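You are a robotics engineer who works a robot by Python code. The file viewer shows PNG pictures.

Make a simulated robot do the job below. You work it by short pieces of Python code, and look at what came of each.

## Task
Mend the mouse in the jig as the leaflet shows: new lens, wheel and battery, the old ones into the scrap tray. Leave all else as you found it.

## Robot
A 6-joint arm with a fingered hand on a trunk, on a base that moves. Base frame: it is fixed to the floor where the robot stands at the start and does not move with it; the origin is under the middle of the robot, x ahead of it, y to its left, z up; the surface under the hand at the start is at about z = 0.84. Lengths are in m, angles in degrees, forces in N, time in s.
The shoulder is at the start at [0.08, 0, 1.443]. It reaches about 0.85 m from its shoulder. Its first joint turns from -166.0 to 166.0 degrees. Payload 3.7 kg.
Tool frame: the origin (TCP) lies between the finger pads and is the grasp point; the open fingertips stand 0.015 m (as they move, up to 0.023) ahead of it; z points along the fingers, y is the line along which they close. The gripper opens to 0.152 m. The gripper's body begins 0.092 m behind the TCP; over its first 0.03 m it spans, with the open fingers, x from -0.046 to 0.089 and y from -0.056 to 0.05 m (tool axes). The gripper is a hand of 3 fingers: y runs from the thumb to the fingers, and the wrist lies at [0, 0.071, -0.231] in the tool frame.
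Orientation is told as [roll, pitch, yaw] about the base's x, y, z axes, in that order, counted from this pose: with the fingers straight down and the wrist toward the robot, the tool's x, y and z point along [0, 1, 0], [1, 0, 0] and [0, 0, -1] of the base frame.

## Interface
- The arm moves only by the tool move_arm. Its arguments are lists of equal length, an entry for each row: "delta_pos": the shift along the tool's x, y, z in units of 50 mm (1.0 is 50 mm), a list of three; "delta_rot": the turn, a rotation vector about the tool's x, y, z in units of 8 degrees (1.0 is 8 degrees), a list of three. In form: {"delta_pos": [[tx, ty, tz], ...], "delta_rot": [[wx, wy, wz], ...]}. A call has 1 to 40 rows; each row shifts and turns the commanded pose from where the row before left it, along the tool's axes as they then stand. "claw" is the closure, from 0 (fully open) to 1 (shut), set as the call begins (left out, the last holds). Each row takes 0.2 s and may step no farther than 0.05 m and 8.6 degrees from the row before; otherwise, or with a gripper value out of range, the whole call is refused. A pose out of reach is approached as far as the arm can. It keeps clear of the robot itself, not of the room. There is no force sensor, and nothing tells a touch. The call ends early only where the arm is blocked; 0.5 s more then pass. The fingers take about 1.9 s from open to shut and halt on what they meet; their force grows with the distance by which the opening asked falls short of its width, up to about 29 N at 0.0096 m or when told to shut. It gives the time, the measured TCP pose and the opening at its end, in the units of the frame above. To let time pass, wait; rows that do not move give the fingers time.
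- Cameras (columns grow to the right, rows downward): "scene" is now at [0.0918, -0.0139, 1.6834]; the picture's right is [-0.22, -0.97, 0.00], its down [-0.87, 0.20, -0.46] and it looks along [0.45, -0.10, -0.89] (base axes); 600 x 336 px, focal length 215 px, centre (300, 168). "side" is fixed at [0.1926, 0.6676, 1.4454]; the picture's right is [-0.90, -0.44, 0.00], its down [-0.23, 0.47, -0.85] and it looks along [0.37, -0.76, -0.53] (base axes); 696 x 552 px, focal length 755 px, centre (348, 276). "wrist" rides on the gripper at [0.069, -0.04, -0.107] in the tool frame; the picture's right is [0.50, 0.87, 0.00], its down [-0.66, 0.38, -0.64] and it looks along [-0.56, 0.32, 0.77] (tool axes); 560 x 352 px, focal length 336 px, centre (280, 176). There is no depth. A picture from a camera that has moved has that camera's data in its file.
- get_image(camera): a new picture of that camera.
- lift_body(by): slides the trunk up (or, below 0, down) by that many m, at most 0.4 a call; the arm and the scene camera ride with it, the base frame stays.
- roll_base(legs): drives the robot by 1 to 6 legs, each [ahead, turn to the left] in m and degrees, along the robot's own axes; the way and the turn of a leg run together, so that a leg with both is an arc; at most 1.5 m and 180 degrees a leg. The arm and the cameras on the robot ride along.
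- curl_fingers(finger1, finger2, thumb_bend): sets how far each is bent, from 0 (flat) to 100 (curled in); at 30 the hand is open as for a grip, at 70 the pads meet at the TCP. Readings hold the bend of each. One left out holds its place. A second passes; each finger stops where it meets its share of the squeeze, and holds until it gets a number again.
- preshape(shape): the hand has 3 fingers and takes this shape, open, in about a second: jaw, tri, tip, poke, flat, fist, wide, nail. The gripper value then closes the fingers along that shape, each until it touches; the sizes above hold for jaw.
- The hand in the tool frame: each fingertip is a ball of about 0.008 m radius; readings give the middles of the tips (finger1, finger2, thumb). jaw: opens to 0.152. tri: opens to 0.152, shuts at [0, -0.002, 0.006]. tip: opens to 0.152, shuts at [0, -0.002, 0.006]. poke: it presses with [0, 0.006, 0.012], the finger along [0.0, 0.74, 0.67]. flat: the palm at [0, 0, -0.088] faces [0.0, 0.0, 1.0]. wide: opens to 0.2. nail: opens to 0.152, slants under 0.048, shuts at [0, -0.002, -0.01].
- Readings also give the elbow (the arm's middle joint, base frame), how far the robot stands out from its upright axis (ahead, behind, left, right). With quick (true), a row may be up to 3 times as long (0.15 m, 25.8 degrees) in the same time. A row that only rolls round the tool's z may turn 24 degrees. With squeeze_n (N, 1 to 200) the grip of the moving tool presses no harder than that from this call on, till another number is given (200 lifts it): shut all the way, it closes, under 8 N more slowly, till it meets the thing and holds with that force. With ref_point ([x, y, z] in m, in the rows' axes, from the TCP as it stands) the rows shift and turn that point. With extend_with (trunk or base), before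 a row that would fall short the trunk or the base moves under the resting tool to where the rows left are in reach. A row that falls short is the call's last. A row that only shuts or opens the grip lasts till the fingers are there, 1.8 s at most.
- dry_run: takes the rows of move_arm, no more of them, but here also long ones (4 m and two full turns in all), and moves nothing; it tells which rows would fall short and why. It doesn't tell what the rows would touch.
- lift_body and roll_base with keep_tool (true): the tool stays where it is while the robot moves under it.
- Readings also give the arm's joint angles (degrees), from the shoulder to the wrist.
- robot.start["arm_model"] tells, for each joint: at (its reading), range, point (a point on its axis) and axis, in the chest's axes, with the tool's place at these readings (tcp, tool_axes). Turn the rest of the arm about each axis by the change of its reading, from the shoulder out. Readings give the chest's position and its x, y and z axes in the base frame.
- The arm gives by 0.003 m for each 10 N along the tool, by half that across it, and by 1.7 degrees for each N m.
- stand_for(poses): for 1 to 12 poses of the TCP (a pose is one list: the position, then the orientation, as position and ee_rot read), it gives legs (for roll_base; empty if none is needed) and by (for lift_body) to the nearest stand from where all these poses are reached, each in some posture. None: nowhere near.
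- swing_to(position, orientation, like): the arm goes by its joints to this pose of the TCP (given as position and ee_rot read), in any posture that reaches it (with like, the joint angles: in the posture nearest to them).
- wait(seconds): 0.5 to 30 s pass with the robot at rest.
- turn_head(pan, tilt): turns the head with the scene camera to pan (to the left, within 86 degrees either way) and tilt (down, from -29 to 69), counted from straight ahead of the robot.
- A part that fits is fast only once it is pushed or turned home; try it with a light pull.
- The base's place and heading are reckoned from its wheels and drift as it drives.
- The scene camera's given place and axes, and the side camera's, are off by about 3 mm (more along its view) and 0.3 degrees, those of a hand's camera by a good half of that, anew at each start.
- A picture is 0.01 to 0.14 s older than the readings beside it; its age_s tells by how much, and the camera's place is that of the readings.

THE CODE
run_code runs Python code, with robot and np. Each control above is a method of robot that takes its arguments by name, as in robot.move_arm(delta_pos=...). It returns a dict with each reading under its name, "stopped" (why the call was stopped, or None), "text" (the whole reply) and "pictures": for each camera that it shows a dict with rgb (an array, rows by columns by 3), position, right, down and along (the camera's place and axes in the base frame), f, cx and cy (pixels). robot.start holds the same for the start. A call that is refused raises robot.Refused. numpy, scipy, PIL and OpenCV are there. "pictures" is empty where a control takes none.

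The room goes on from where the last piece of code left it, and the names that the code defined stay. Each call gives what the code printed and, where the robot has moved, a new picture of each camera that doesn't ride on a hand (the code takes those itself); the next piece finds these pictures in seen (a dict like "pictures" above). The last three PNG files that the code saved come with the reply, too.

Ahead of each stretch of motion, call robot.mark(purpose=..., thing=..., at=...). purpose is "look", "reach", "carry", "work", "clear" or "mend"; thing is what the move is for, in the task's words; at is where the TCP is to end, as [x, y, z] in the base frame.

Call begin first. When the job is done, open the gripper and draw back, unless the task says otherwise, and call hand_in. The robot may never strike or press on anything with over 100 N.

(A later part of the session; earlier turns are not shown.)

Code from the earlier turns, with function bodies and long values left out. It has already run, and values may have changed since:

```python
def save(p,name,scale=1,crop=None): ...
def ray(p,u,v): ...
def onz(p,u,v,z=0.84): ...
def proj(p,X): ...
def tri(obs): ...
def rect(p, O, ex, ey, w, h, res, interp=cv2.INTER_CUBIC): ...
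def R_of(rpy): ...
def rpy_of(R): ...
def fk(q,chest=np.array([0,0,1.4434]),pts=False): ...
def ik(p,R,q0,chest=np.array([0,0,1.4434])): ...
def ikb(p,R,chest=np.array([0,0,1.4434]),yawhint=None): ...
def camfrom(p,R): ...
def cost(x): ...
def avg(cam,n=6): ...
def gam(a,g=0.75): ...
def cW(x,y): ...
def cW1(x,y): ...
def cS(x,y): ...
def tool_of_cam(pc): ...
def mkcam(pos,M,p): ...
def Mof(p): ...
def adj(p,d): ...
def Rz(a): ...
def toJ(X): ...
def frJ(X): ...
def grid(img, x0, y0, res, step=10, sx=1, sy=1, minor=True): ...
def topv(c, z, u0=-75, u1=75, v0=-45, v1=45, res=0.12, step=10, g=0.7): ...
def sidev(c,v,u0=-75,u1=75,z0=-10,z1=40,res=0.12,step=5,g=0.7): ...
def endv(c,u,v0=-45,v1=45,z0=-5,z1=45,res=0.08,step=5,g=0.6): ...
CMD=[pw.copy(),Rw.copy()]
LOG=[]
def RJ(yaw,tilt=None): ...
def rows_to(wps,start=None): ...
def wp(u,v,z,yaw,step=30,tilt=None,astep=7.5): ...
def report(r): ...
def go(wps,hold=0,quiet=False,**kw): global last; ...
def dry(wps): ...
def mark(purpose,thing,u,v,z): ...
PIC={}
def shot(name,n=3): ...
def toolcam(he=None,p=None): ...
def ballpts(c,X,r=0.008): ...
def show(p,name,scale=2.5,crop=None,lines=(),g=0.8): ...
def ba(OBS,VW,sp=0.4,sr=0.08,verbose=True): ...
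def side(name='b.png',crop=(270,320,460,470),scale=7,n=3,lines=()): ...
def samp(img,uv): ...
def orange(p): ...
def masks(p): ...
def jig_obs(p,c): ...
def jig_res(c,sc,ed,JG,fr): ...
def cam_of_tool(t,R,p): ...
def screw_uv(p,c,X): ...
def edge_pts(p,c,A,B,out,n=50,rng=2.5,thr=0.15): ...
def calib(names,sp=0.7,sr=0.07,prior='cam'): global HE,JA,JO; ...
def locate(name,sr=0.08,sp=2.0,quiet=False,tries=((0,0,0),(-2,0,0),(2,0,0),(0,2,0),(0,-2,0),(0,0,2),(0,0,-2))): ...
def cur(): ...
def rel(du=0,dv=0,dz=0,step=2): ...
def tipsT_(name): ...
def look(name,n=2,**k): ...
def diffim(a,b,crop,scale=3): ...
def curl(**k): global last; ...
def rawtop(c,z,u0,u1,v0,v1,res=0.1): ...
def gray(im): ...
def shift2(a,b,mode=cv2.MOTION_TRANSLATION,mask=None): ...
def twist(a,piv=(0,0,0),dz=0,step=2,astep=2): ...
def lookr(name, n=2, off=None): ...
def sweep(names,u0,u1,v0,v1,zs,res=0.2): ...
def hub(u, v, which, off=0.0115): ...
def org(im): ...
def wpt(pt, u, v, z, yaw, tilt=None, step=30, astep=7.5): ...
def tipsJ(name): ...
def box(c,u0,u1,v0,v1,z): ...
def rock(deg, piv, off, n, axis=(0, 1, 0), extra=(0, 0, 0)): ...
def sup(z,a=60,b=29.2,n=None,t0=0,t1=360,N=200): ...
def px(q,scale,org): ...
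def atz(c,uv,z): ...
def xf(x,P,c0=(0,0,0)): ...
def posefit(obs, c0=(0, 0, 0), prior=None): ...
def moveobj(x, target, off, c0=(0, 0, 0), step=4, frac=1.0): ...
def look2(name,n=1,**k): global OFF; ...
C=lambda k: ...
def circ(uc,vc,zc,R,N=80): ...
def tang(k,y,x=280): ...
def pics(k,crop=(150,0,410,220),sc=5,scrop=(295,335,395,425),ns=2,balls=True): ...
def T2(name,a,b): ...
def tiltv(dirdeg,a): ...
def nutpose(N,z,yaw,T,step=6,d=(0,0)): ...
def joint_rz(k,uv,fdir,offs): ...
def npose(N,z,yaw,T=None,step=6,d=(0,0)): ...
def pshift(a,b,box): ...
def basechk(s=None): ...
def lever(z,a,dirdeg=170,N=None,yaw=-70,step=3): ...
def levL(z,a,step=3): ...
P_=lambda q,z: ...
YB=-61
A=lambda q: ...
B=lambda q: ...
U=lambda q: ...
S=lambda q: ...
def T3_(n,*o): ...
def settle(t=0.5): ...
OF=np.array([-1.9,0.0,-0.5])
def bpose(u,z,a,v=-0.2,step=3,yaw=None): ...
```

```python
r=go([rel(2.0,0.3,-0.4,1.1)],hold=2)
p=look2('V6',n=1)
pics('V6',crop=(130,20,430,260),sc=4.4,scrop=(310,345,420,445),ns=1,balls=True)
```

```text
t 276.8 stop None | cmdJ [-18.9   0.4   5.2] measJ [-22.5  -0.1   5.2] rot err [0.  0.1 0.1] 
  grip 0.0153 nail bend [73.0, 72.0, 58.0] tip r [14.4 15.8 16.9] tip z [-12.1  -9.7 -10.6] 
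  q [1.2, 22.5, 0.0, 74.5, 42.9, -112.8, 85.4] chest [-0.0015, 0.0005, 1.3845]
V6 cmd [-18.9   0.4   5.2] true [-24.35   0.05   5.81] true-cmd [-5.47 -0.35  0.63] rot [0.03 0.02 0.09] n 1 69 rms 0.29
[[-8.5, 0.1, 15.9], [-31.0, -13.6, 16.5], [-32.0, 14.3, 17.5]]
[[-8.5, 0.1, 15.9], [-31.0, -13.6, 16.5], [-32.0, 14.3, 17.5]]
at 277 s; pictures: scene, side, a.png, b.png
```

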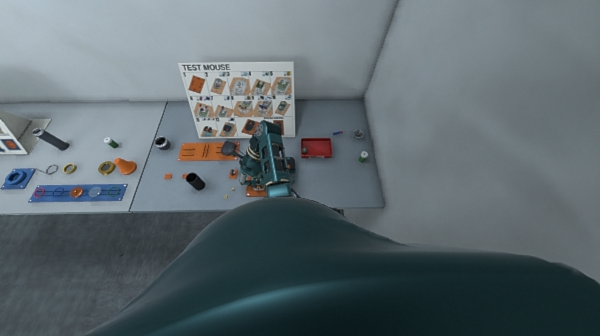

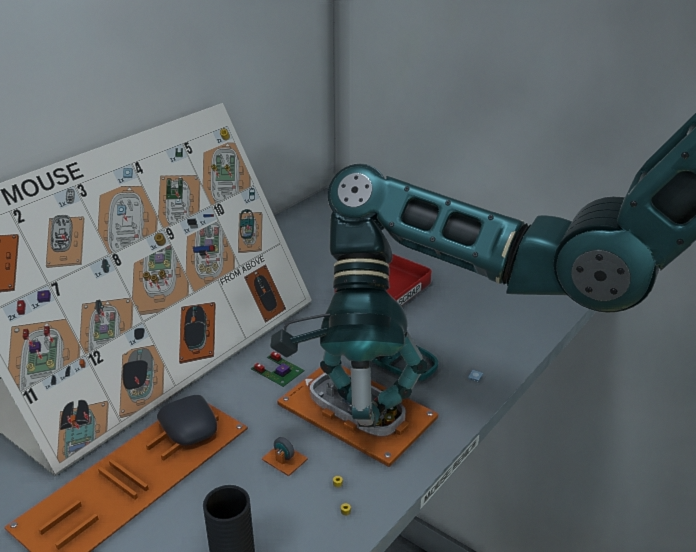

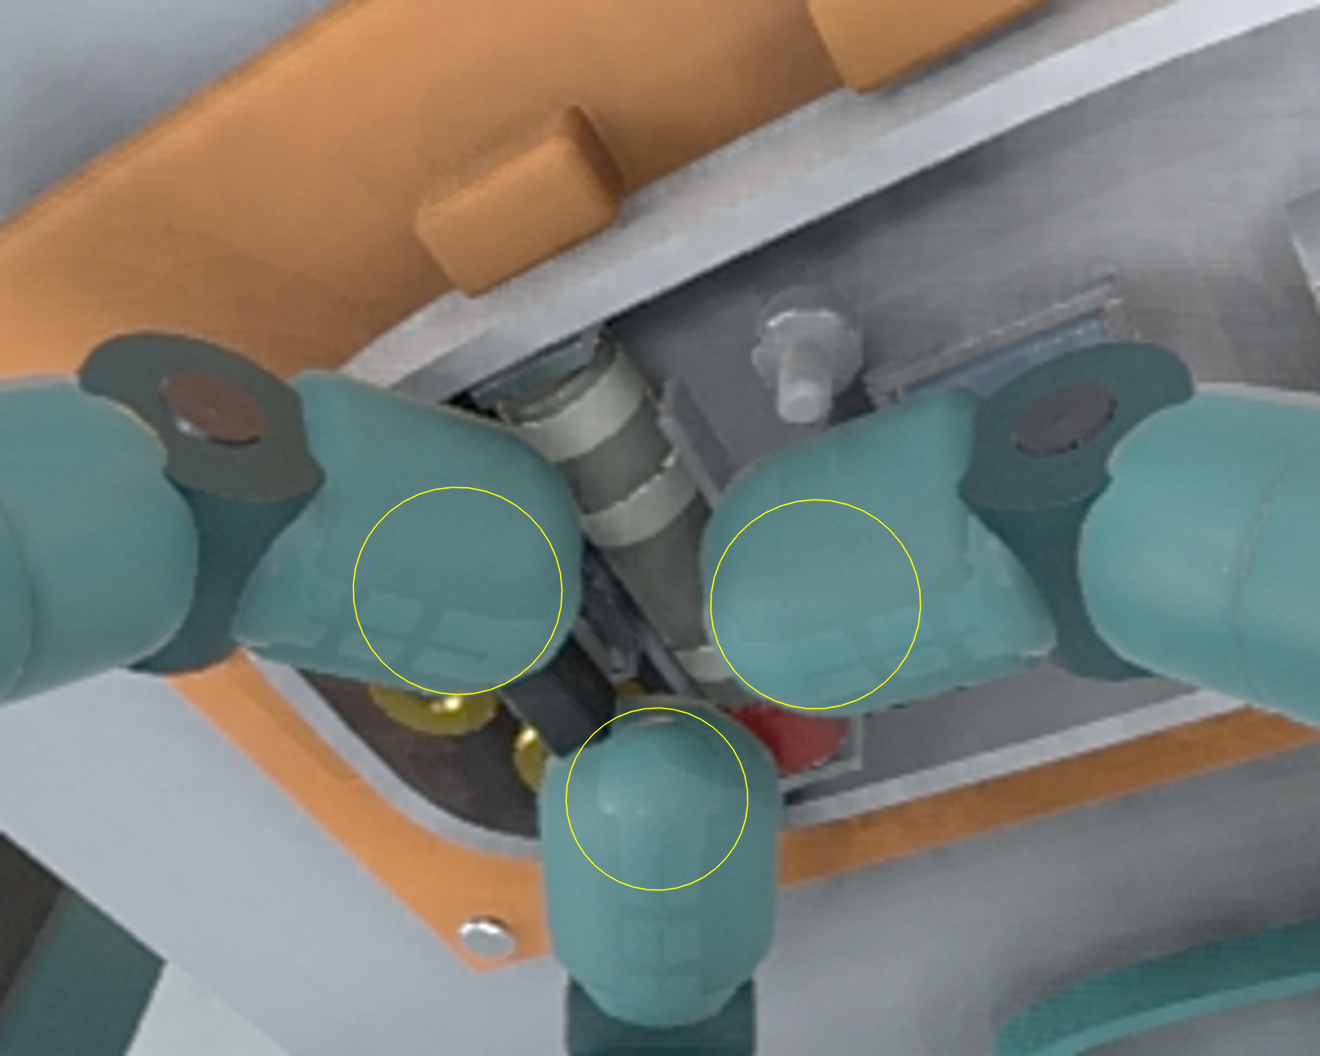

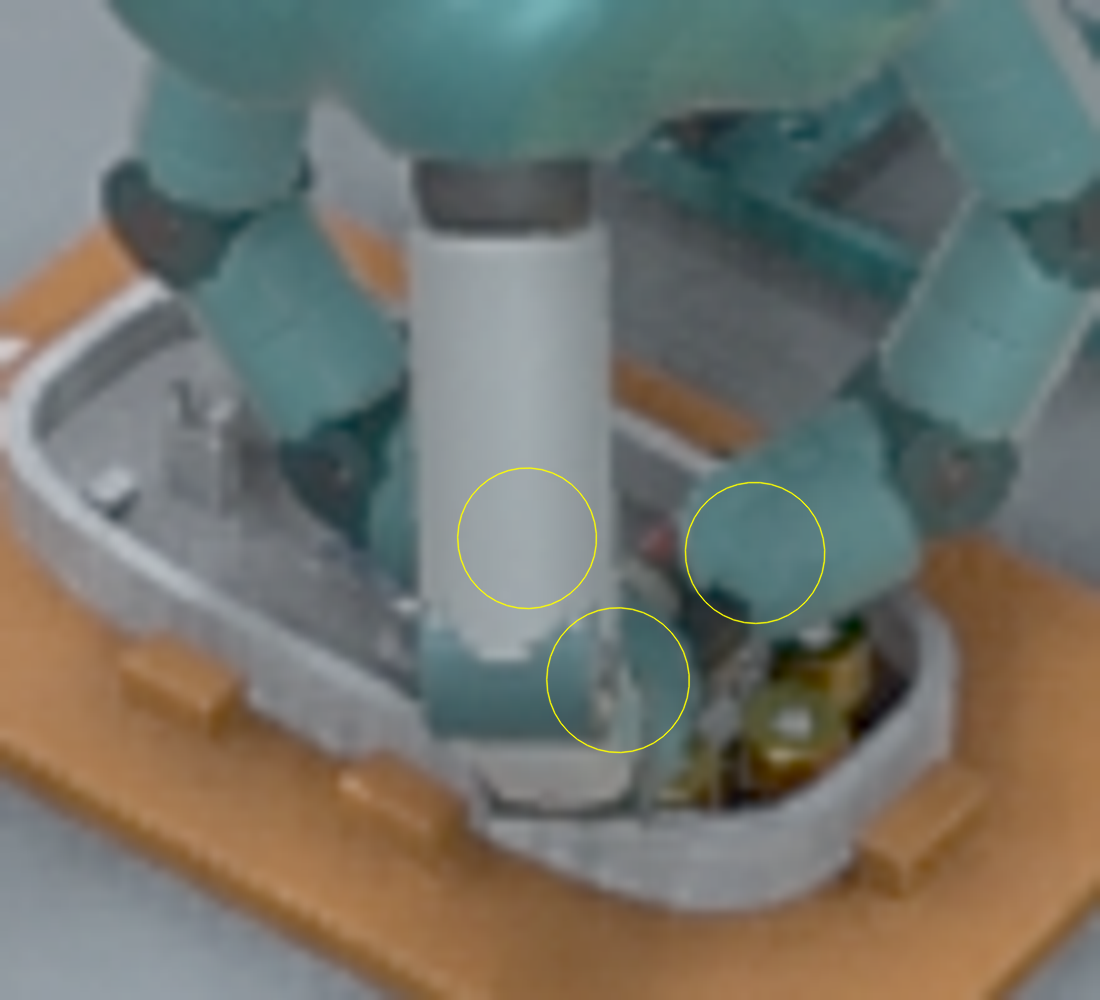

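```python
r=go([rel(-3.0,-0.3,0.6,3)],quiet=True)
r=go([bpose(-22.0,17.0,5),bpose(-21.8,17.8,0.5,v=0)],hold=1,claw=0.835,squeeze_n=3)
p=look2('V7',n=2);show(p,'c.png',4.4,(130,20,430,260),(),0.6)
r=go([],hold=2,claw=1,squeeze_n=3)
r=settle(0.5)
p=look2('V8',n=1)
pics('V8',crop=(130,20,430,260),sc=4.4,scrop=(310,345,420,445),ns=1,balls=True)
```

```text
t 278.4 stop None | cmdJ [-20.    0.    8.5] measJ [-21.2  -0.1   9.7] rot err [-0.1 -0.1 -0. ] 
  grip 0.0248 nail bend [70.0, 69.0, 55.0] tip r [20.2 20.5 21.2] tip z [ -9.7 -10.  -10.1] 
  q [0.5, 17.6, 0.0, 84.3, 41.0, -110.9, 84.4] chest [-0.0001, -0.0007, 1.3842]
V7 cmd [-20.    0.    8.5] true [-22.24  -0.01   8.78] true-cmd [-2.26 -0.01  0.28] rot [-0.02 -0.01 -0.01] n 1 72 rms 0.24
[[-2.0, -0.3, 18.3], [-33.0, -17.4, 18.9], [-33.0, 18.2, 19.0]]
[[-2.0, -0.3, 18.3], [-33.0, -17.4, 18.9], [-33.0, 18.2, 19.0]]
t 279.7 stop None | cmdJ [-20.    0.    8.5] measJ [-21.1  -0.2   9.6] rot err [-0.2 -0.  -0. ] 
  grip 0.0116 nail bend [75.0, 71.0, 57.0] tip r [ 6.6 16.  16.9] tip z [-10.3 -10.3 -10.4] 
  q [0.5, 17.7, 0.0, 84.1, 41.0, -110.9, 84.4] chest [-0.0001, -0.0008, 1.3842]
t 280.4 stop None | cmdJ [-20.    0.    8.5] measJ [-21.   -0.2   9.6] rot err [-0.2 -0.  -0. ] 
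  grip 0.0072 nail bend [77.0, 73.0, 59.0] tip r [ 4.3 12.9 13.2] tip z [-12.2 -10.4 -10.9] 
  q [0.5, 17.7, 0.0, 84.1, 41.0, -110.9, 84.4] chest [-0.0, -0.0009, 1.3842]
V8 cmd [-20.    0.    8.5] true [-22.08  -0.05   8.67] true-cmd [-2.09 -0.05  0.17] rot [-0.01  0.02  0.01] n 1 67 rms 0.23
[[-17.7, -0.8, 20.8], [-28.3, -11.3, 19.1], [-28.5, 11.4, 19.6]]
[[-17.7, -0.8, 20.8], [-28.3, -11.3, 19.1], [-28.5, 11.4, 19.6]]
at 280 s; pictures: scene, side, c.png, a.png, b.png
```

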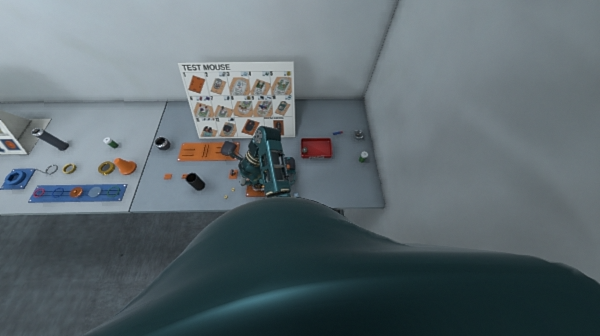

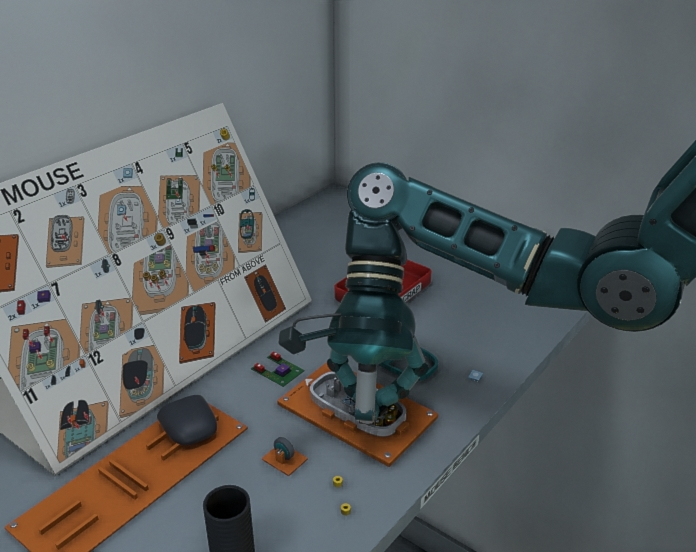

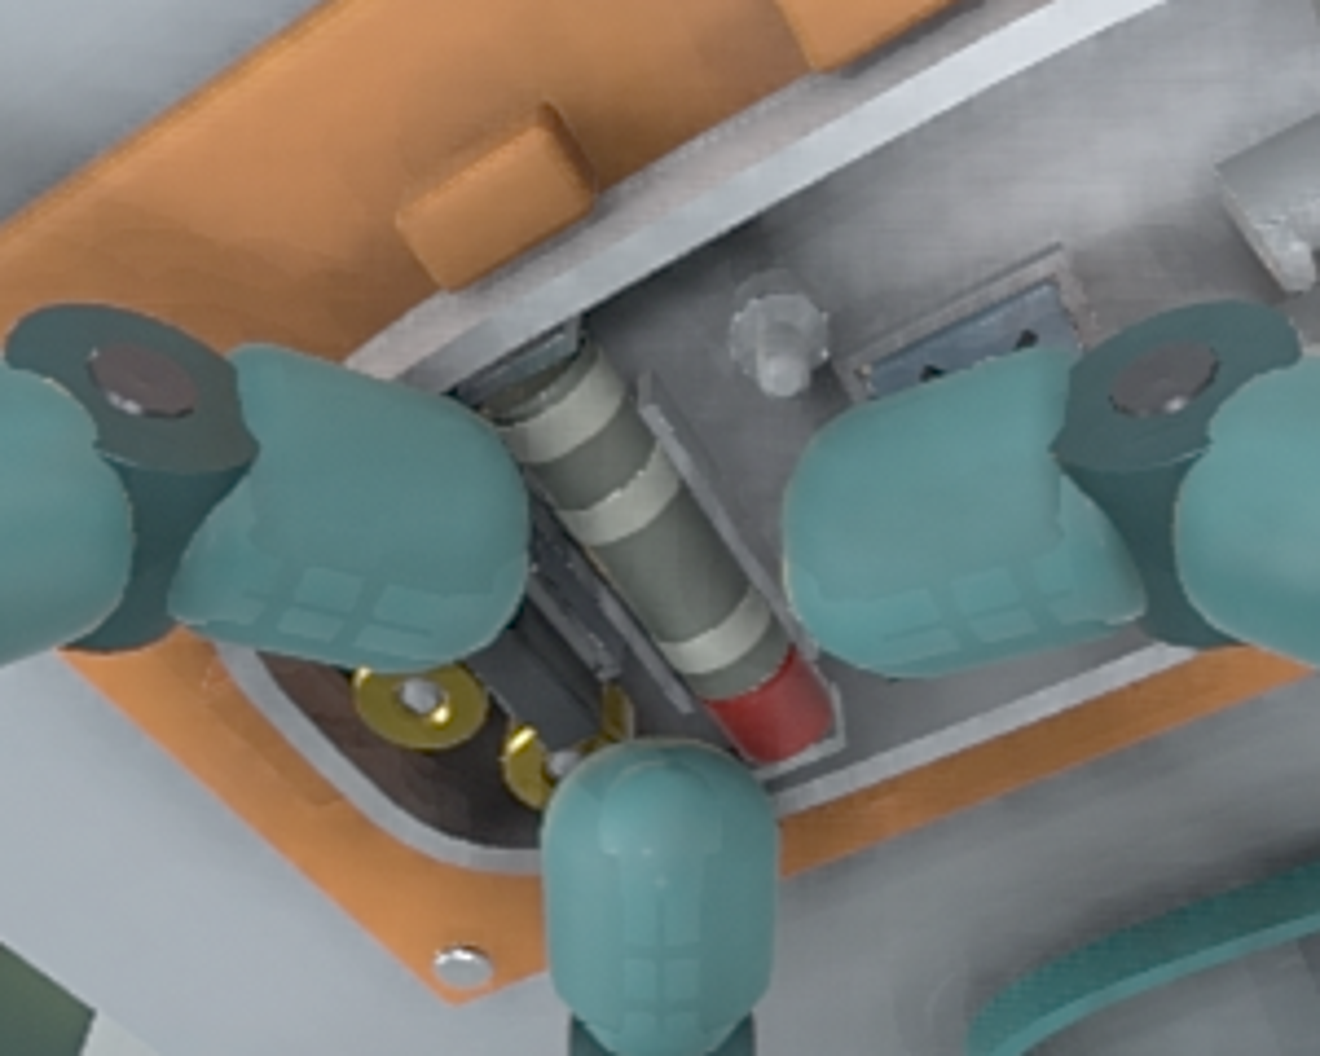

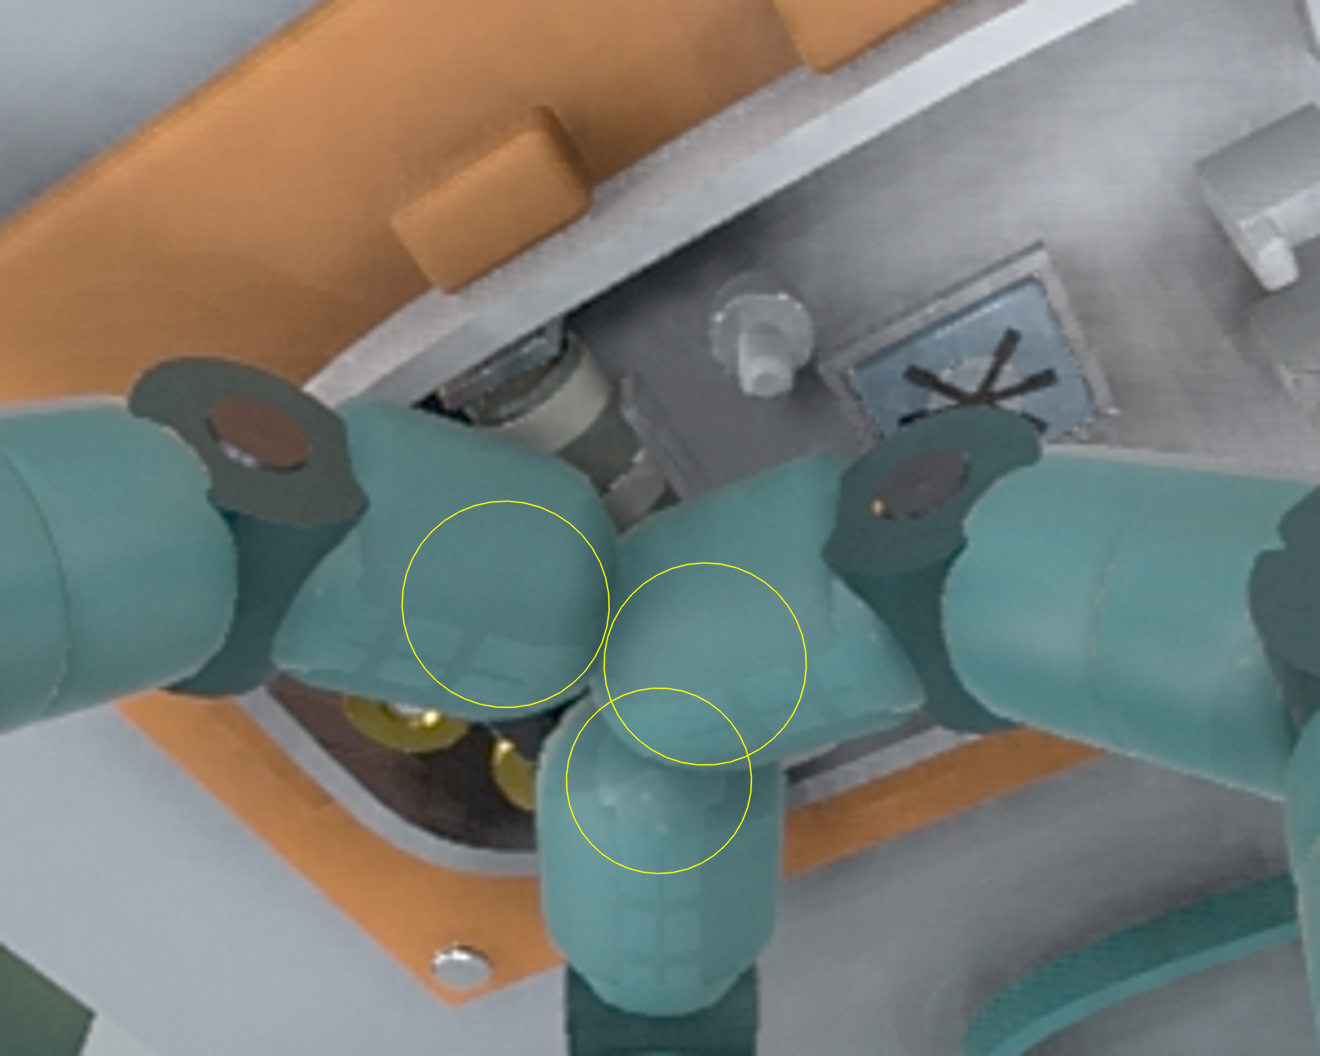

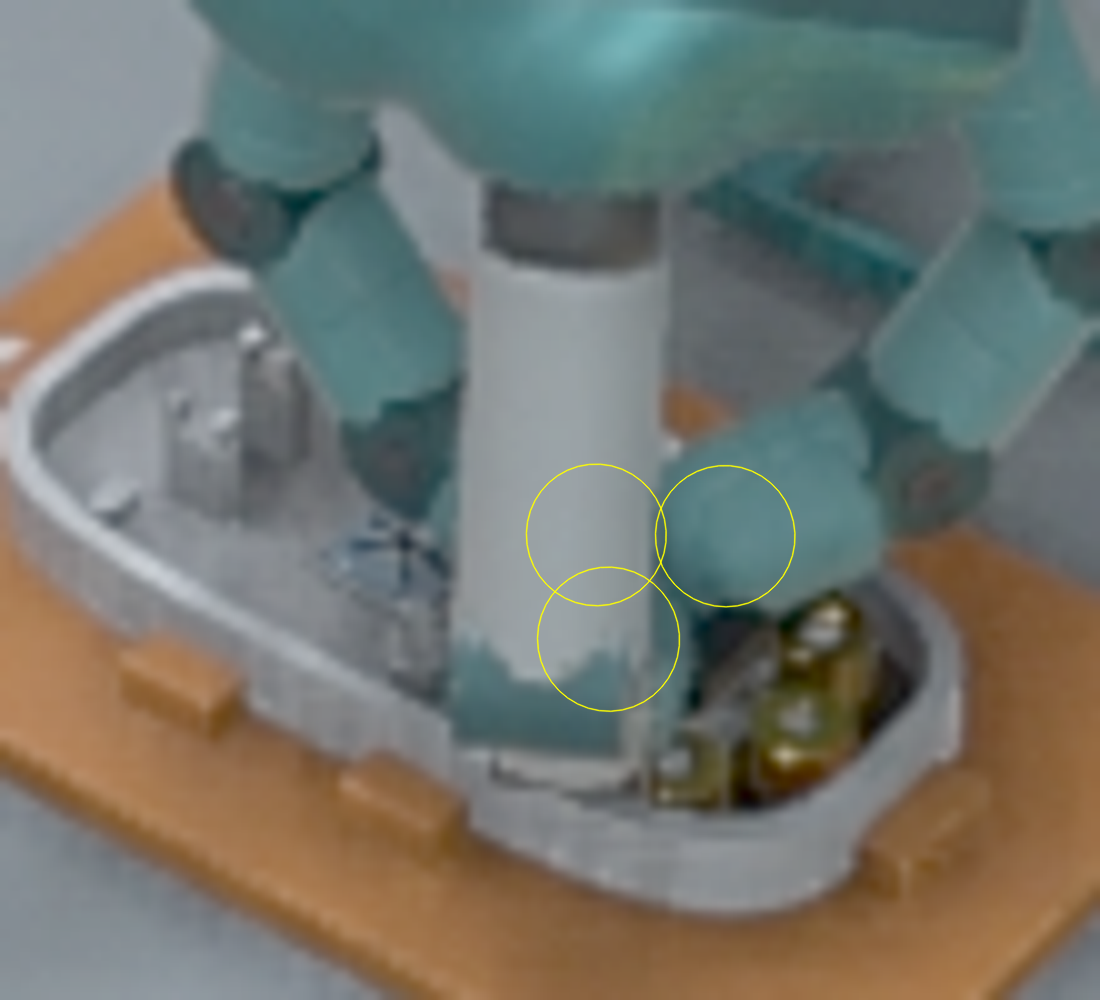

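```python
r=go([bpose(-21.8,19.0,2)],hold=1,claw=0.835,squeeze_n=3)
r=go([bpose(-22.0,17.2,7.5),bpose(-22.2,14.7,7.5,v=0.2,step=2)])
r=go([],hold=2,claw=1,squeeze_n=4)
r=settle(0.5)
p=look2('V9',n=1)
pics('V9',crop=(130,20,430,260),sc=4.4,scrop=(310,345,420,445),ns=1,balls=True)
```

```text
t 281.5 stop None | cmdJ [-20.2  -0.2   9.7] measJ [-21.2   0.2  10.4] rot err [-0.  -0.1 -0. ] 
  grip 0.0242 nail bend [69.0, 70.0, 55.0] tip r [21.  21.  20.4] tip z [-10.7  -9.7  -9.6] 
  q [0.6, 18.5, 0.0, 82.8, 41.5, -111.6, 84.9] chest [-0.0002, -0.0008, 1.3842]
t 282.6 stop None | cmdJ [-21.6   0.2   5.5] measJ [-21.2   0.2   6.2] rot err [ 0.1 -0.   0.2] 
  grip 0.0243 nail bend [69.0, 70.0, 56.0] tip r [21.  21.  20.4] tip z [-10.7  -9.7  -9.6] 
  q [1.3, 22.3, 0.0, 74.8, 42.9, -112.8, 85.4] chest [-0.0004, -0.0007, 1.3842]
t 283.8 stop None | cmdJ [-21.6   0.2   5.5] measJ [-23.1  -0.5   6.3] rot err [0.  0.1 0.2] 
  grip 0.0152 nail bend [72.0, 72.0, 58.0] tip r [16.5 16.4 15.9] tip z [-9.5 -9.8 -9.9] 
  q [1.2, 22.3, 0.0, 74.8, 42.9, -112.8, 85.5] chest [-0.0008, 0.0006, 1.3848]
t 284.4 stop None | cmdJ [-21.6   0.2   5.5] measJ [-23.1  -0.5   6.3] rot err [0.  0.1 0.2] 
  grip 0.0152 nail bend [72.0, 72.0, 58.0] tip r [16.5 16.4 15.9] tip z [-9.5 -9.8 -9.9] 
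  q [1.2, 22.3, 0.0, 74.8, 42.9, -112.8, 85.5] chest [-0.0007, 0.0005, 1.3848]
V9 cmd [-21.6   0.2   5.5] true [-24.98   0.23   5.22] true-cmd [-3.4   0.03 -0.26] rot [0.02 0.04 0.1 ] n 1 69 rms 0.27
[[-7.4, -0.6, 12.5], [-31.5, -14.1, 16.0], [-31.7, 13.9, 16.1]]
[[-7.4, -0.6, 12.5], [-31.5, -14.1, 16.0], [-31.7, 13.9, 16.1]]
at 284 s; pictures: scene, side, a.png, b.png
```

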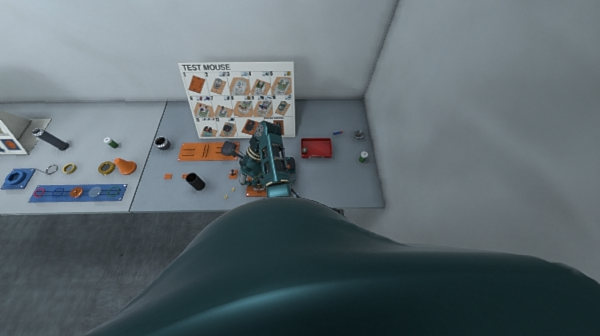

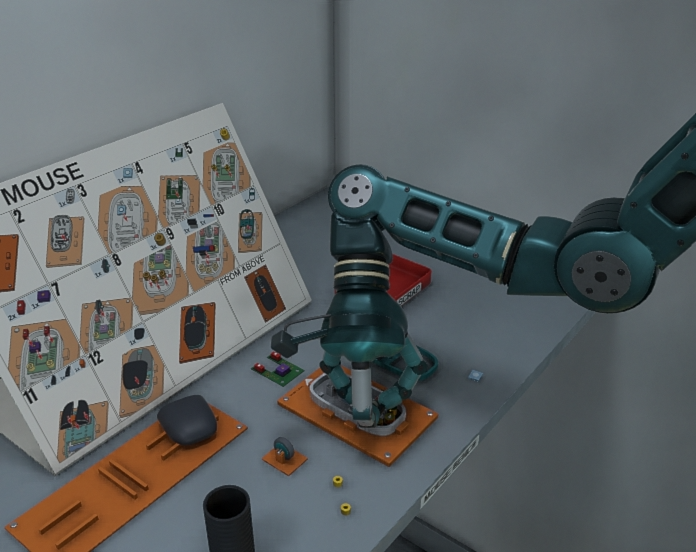

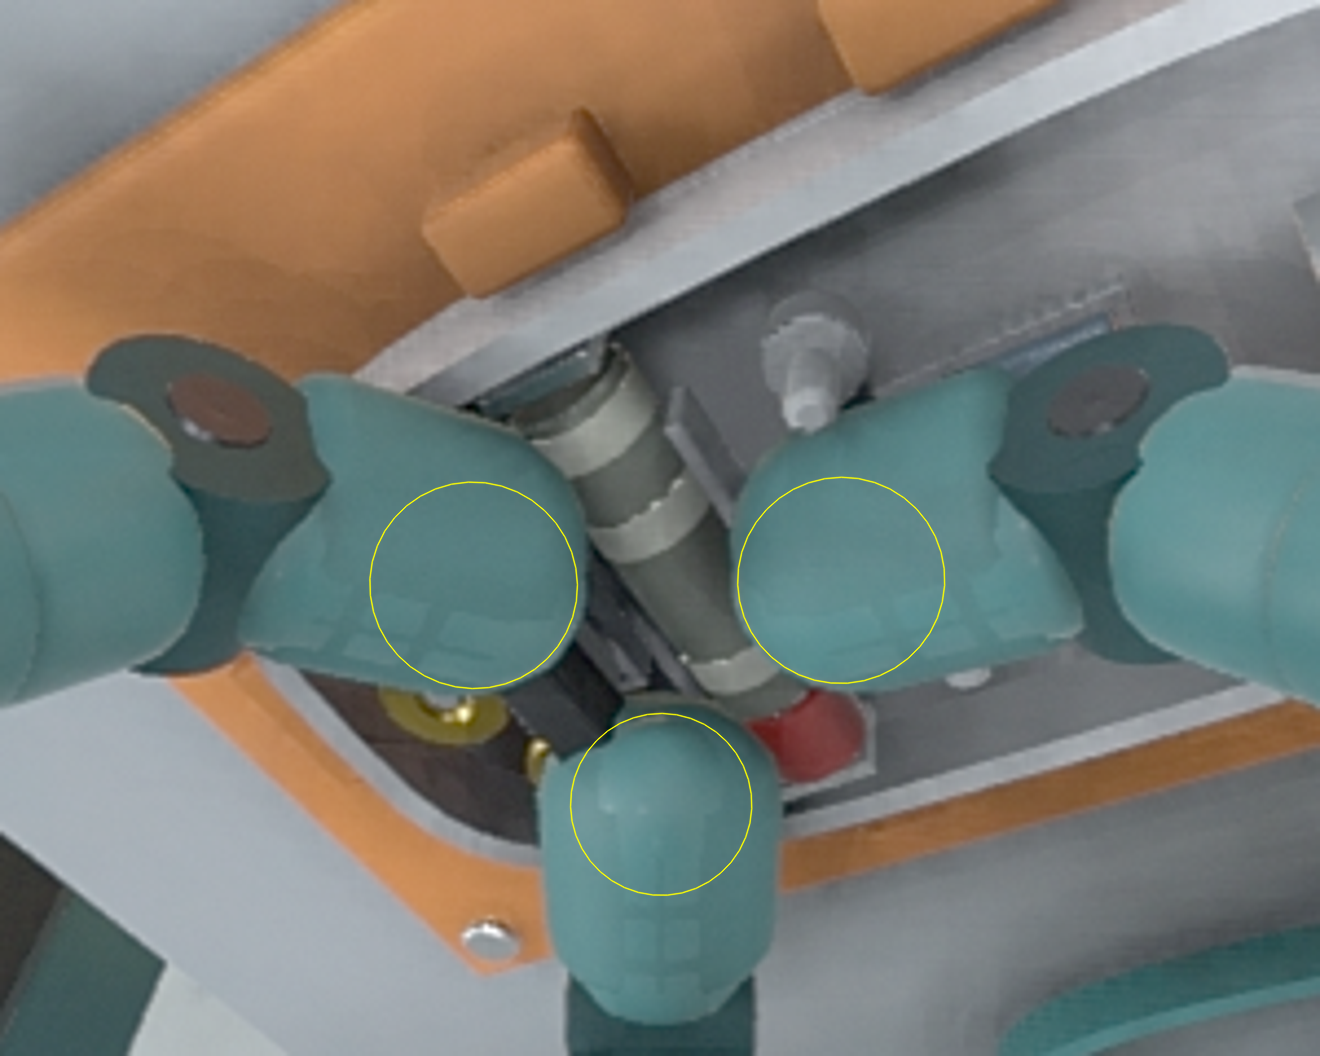

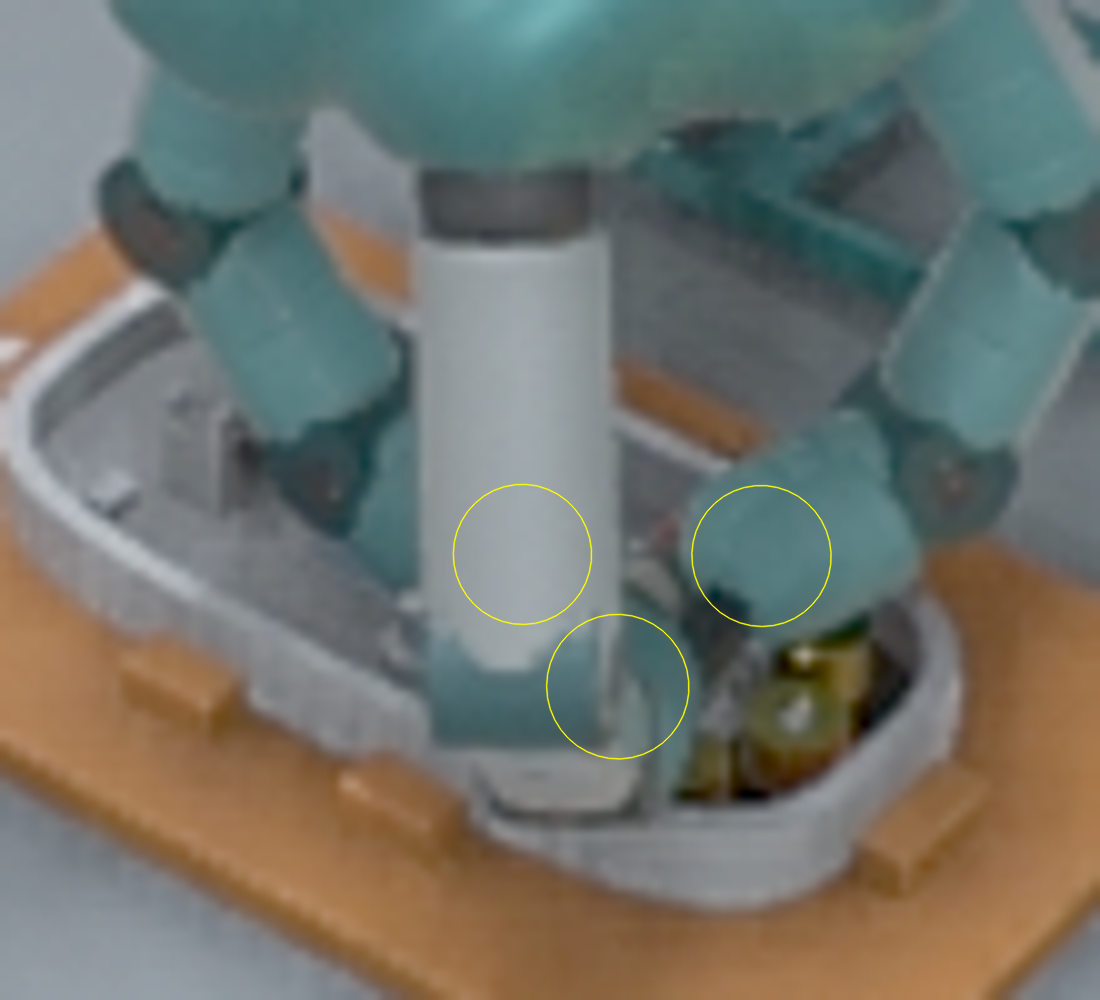

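```python
r=go(rock(-3,(-31.5,0,16),(-2.4,0,-0.3),1,extra=(-0.5,0,0)),hold=2)
r=settle(0.5)
p=look2('W0',n=1)
pics('W0',crop=(130,20,430,260),sc=4.4,scrop=(310,345,420,445),ns=1,balls=True)
```

```text
t 285.1 stop None | cmdJ [-21.5   0.2   5.9] measJ [-22.9  -0.7   6.8] rot err [-0.1  0.2  0.1] 
  grip 0.0146 nail bend [74.0, 72.0, 58.0] tip r [11.6 16.4 15.9] tip z [-13.1  -9.8  -9.9] 
  q [0.9, 20.2, 0.0, 78.8, 42.1, -112.0, 85.0] chest [-0.0008, 0.0005, 1.3848]
t 285.6 stop None | cmdJ [-21.5   0.2   5.9] measJ [-22.2   1.4   6.2] rot err [-0.1  0.2  0.1] 
  grip 0.0142 nail bend [74.0, 72.0, 58.0] tip r [11.6 16.4 15.9] tip z [-11.9  -9.8  -9.9] 
  q [0.9, 20.2, 0.0, 78.9, 42.1, -112.0, 85.1] chest [-0.0007, 0.0005, 1.3848]
W0 cmd [-21.5   0.2   5.9] true [-24.82   0.03   5.84] true-cmd [-3.3  -0.17 -0.06] rot [0.01 0.08 0.09] n 1 67 rms 0.26
[[-12.3, -0.0, 16.8], [-31.9, -14.3, 16.2], [-32.1, 13.7, 16.4]]
[[-12.3, -0.0, 16.8], [-31.9, -14.3, 16.2], [-32.1, 13.7, 16.4]]
at 286 s; pictures: scene, side, a.png, b.png
```

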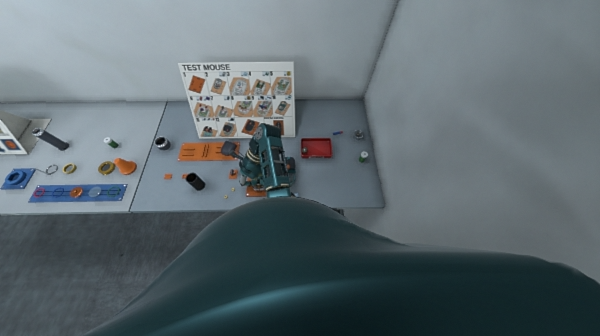

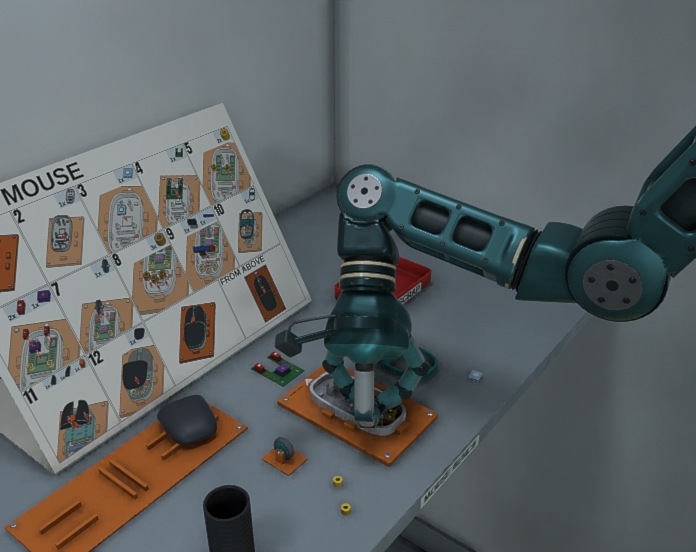

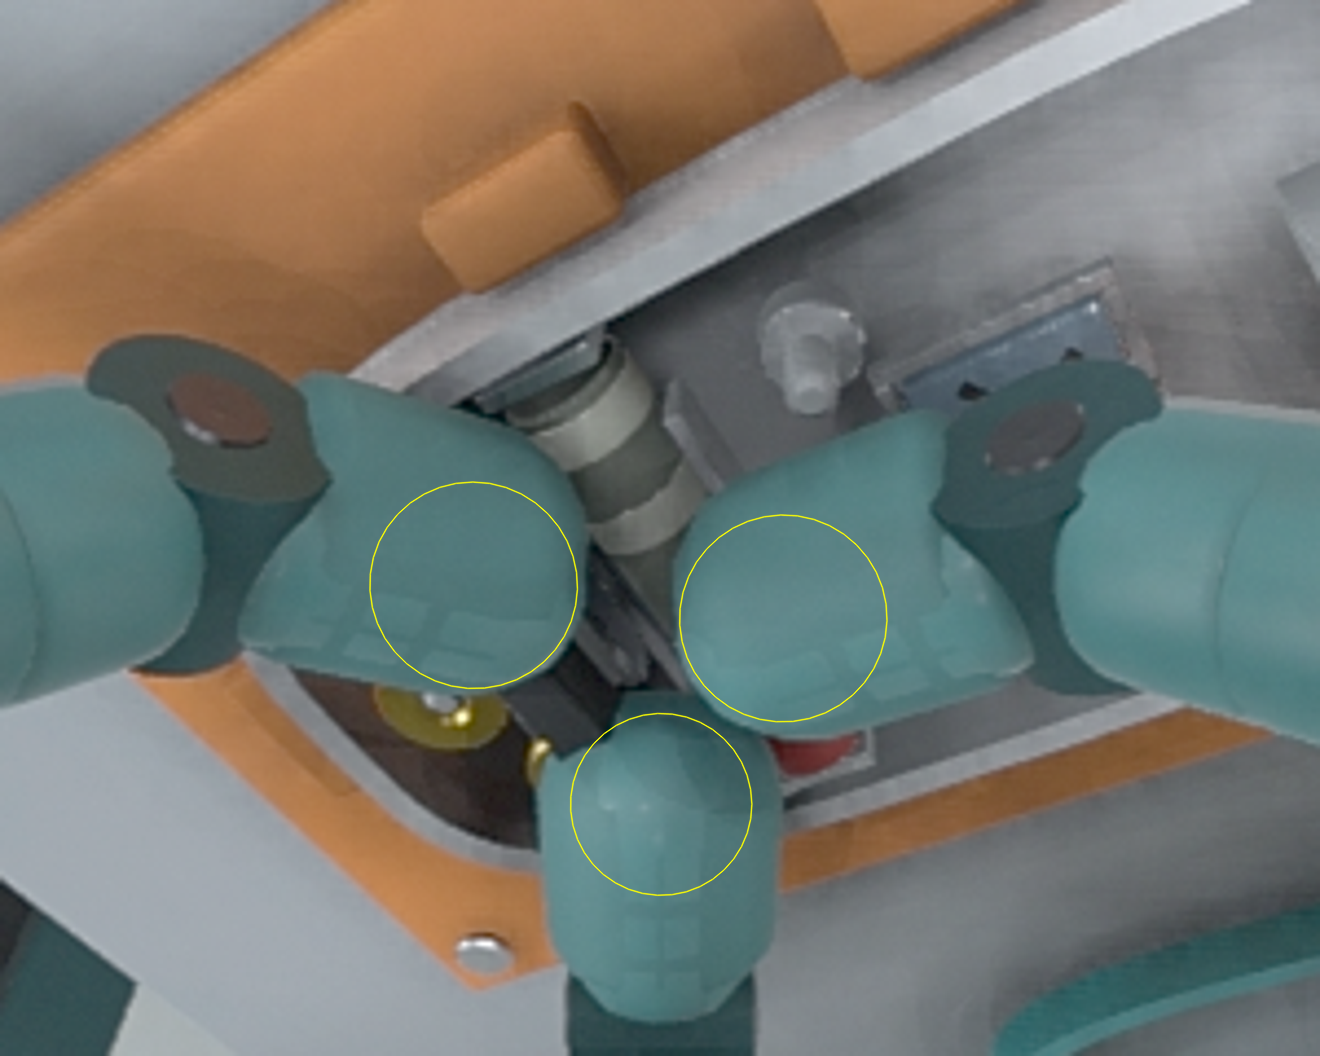

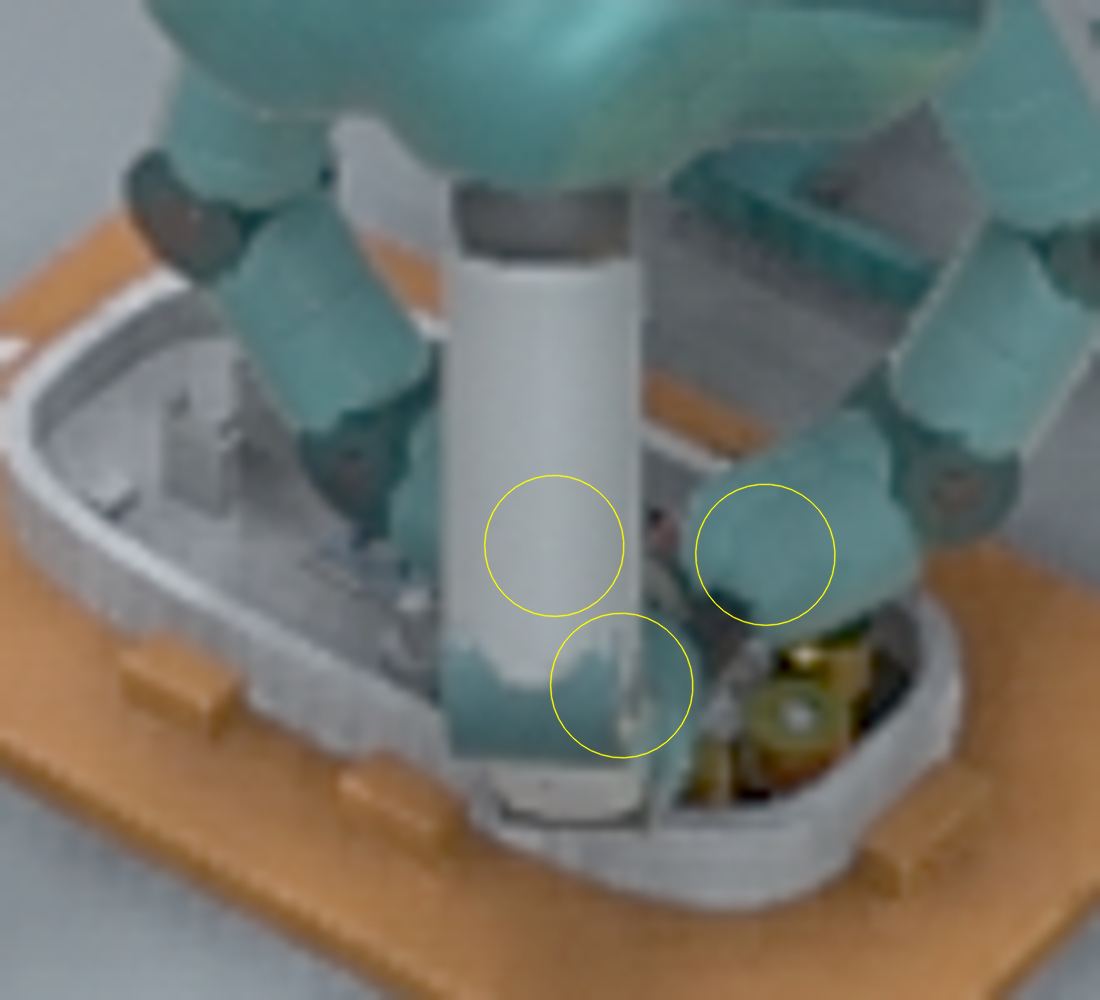

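```python
print(LOG[-1][2]['text'])
print(list(PIC.keys())[-20:])
p=look2('W0',3)
pics('W0',crop=(120,0,440,260),sc=3.5,scrop=(275,315,415,445))
show(p,'c.png',2)
basechk()
```

```text
clock: 285.6
position: [0.4555, 0.0657, 0.8562]
ee_rot: [-4.1, 2.2, -72.7]
grip_width: 0.0142
shape: nail
bend: [74.0, 72.0, 58.0]
fingertips: [[0.0101, 0.0057, -0.0119], [-0.0139, 0.0087, -0.0098], [-0.0004, -0.0159, -0.0099]]
joint angles: [0.9, 20.2, 0.0, 78.9, 42.1, -112.0, 85.1]
elbow: [0.2307, -0.0014, 1.0746]
trunk travel left (down, up): [-0.744, 0.096]
robot x, y, heading: [0.0011, -0.0021, 0.0]
stands out: [0.544, 0.268, 0.304, 0.304]
chest position: [-0.0007, 0.0005, 1.3848]
chest axes: [[1.0, 0.0, 0.0007], [0.0, 1.0, -0.0001], [-0.0007, 0.0001, 1.0]]
head pan, tilt: [-12.9, 62.8]
['sV0', 'V1', 'sV1', 'V2', 'sV2', 'V3', 'sV3', 'V4', 'sV4', 'V5', 'sV5', 'V6', 'sV6', 'V7', 'V8', 'sV8', 'V9', 'sV9', 'W0', 'sW0']
W0 cmd [-21.5   0.2   5.9] true [-24.83   0.03   5.85] true-cmd [-3.31 -0.17 -0.04] rot [0.01 0.05 0.08] n 1 66 rms 0.23
[[-12.3, -0.0, 16.8], [-32.0, -14.3, 16.2], [-32.1, 13.7, 16.4]]
[[-12.3, -0.0, 16.8], [-32.0, -14.3, 16.2], [-32.1, 13.7, 16.4]]
  base px shift {'frontL': (0.0, -0.33, 0.7), 'rear': (-0.67, 0.67, 0.78), 'wL': (4.5, 2.5, 0.53)}
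at 286 s; pictures: a.png, b.png, c.png
```

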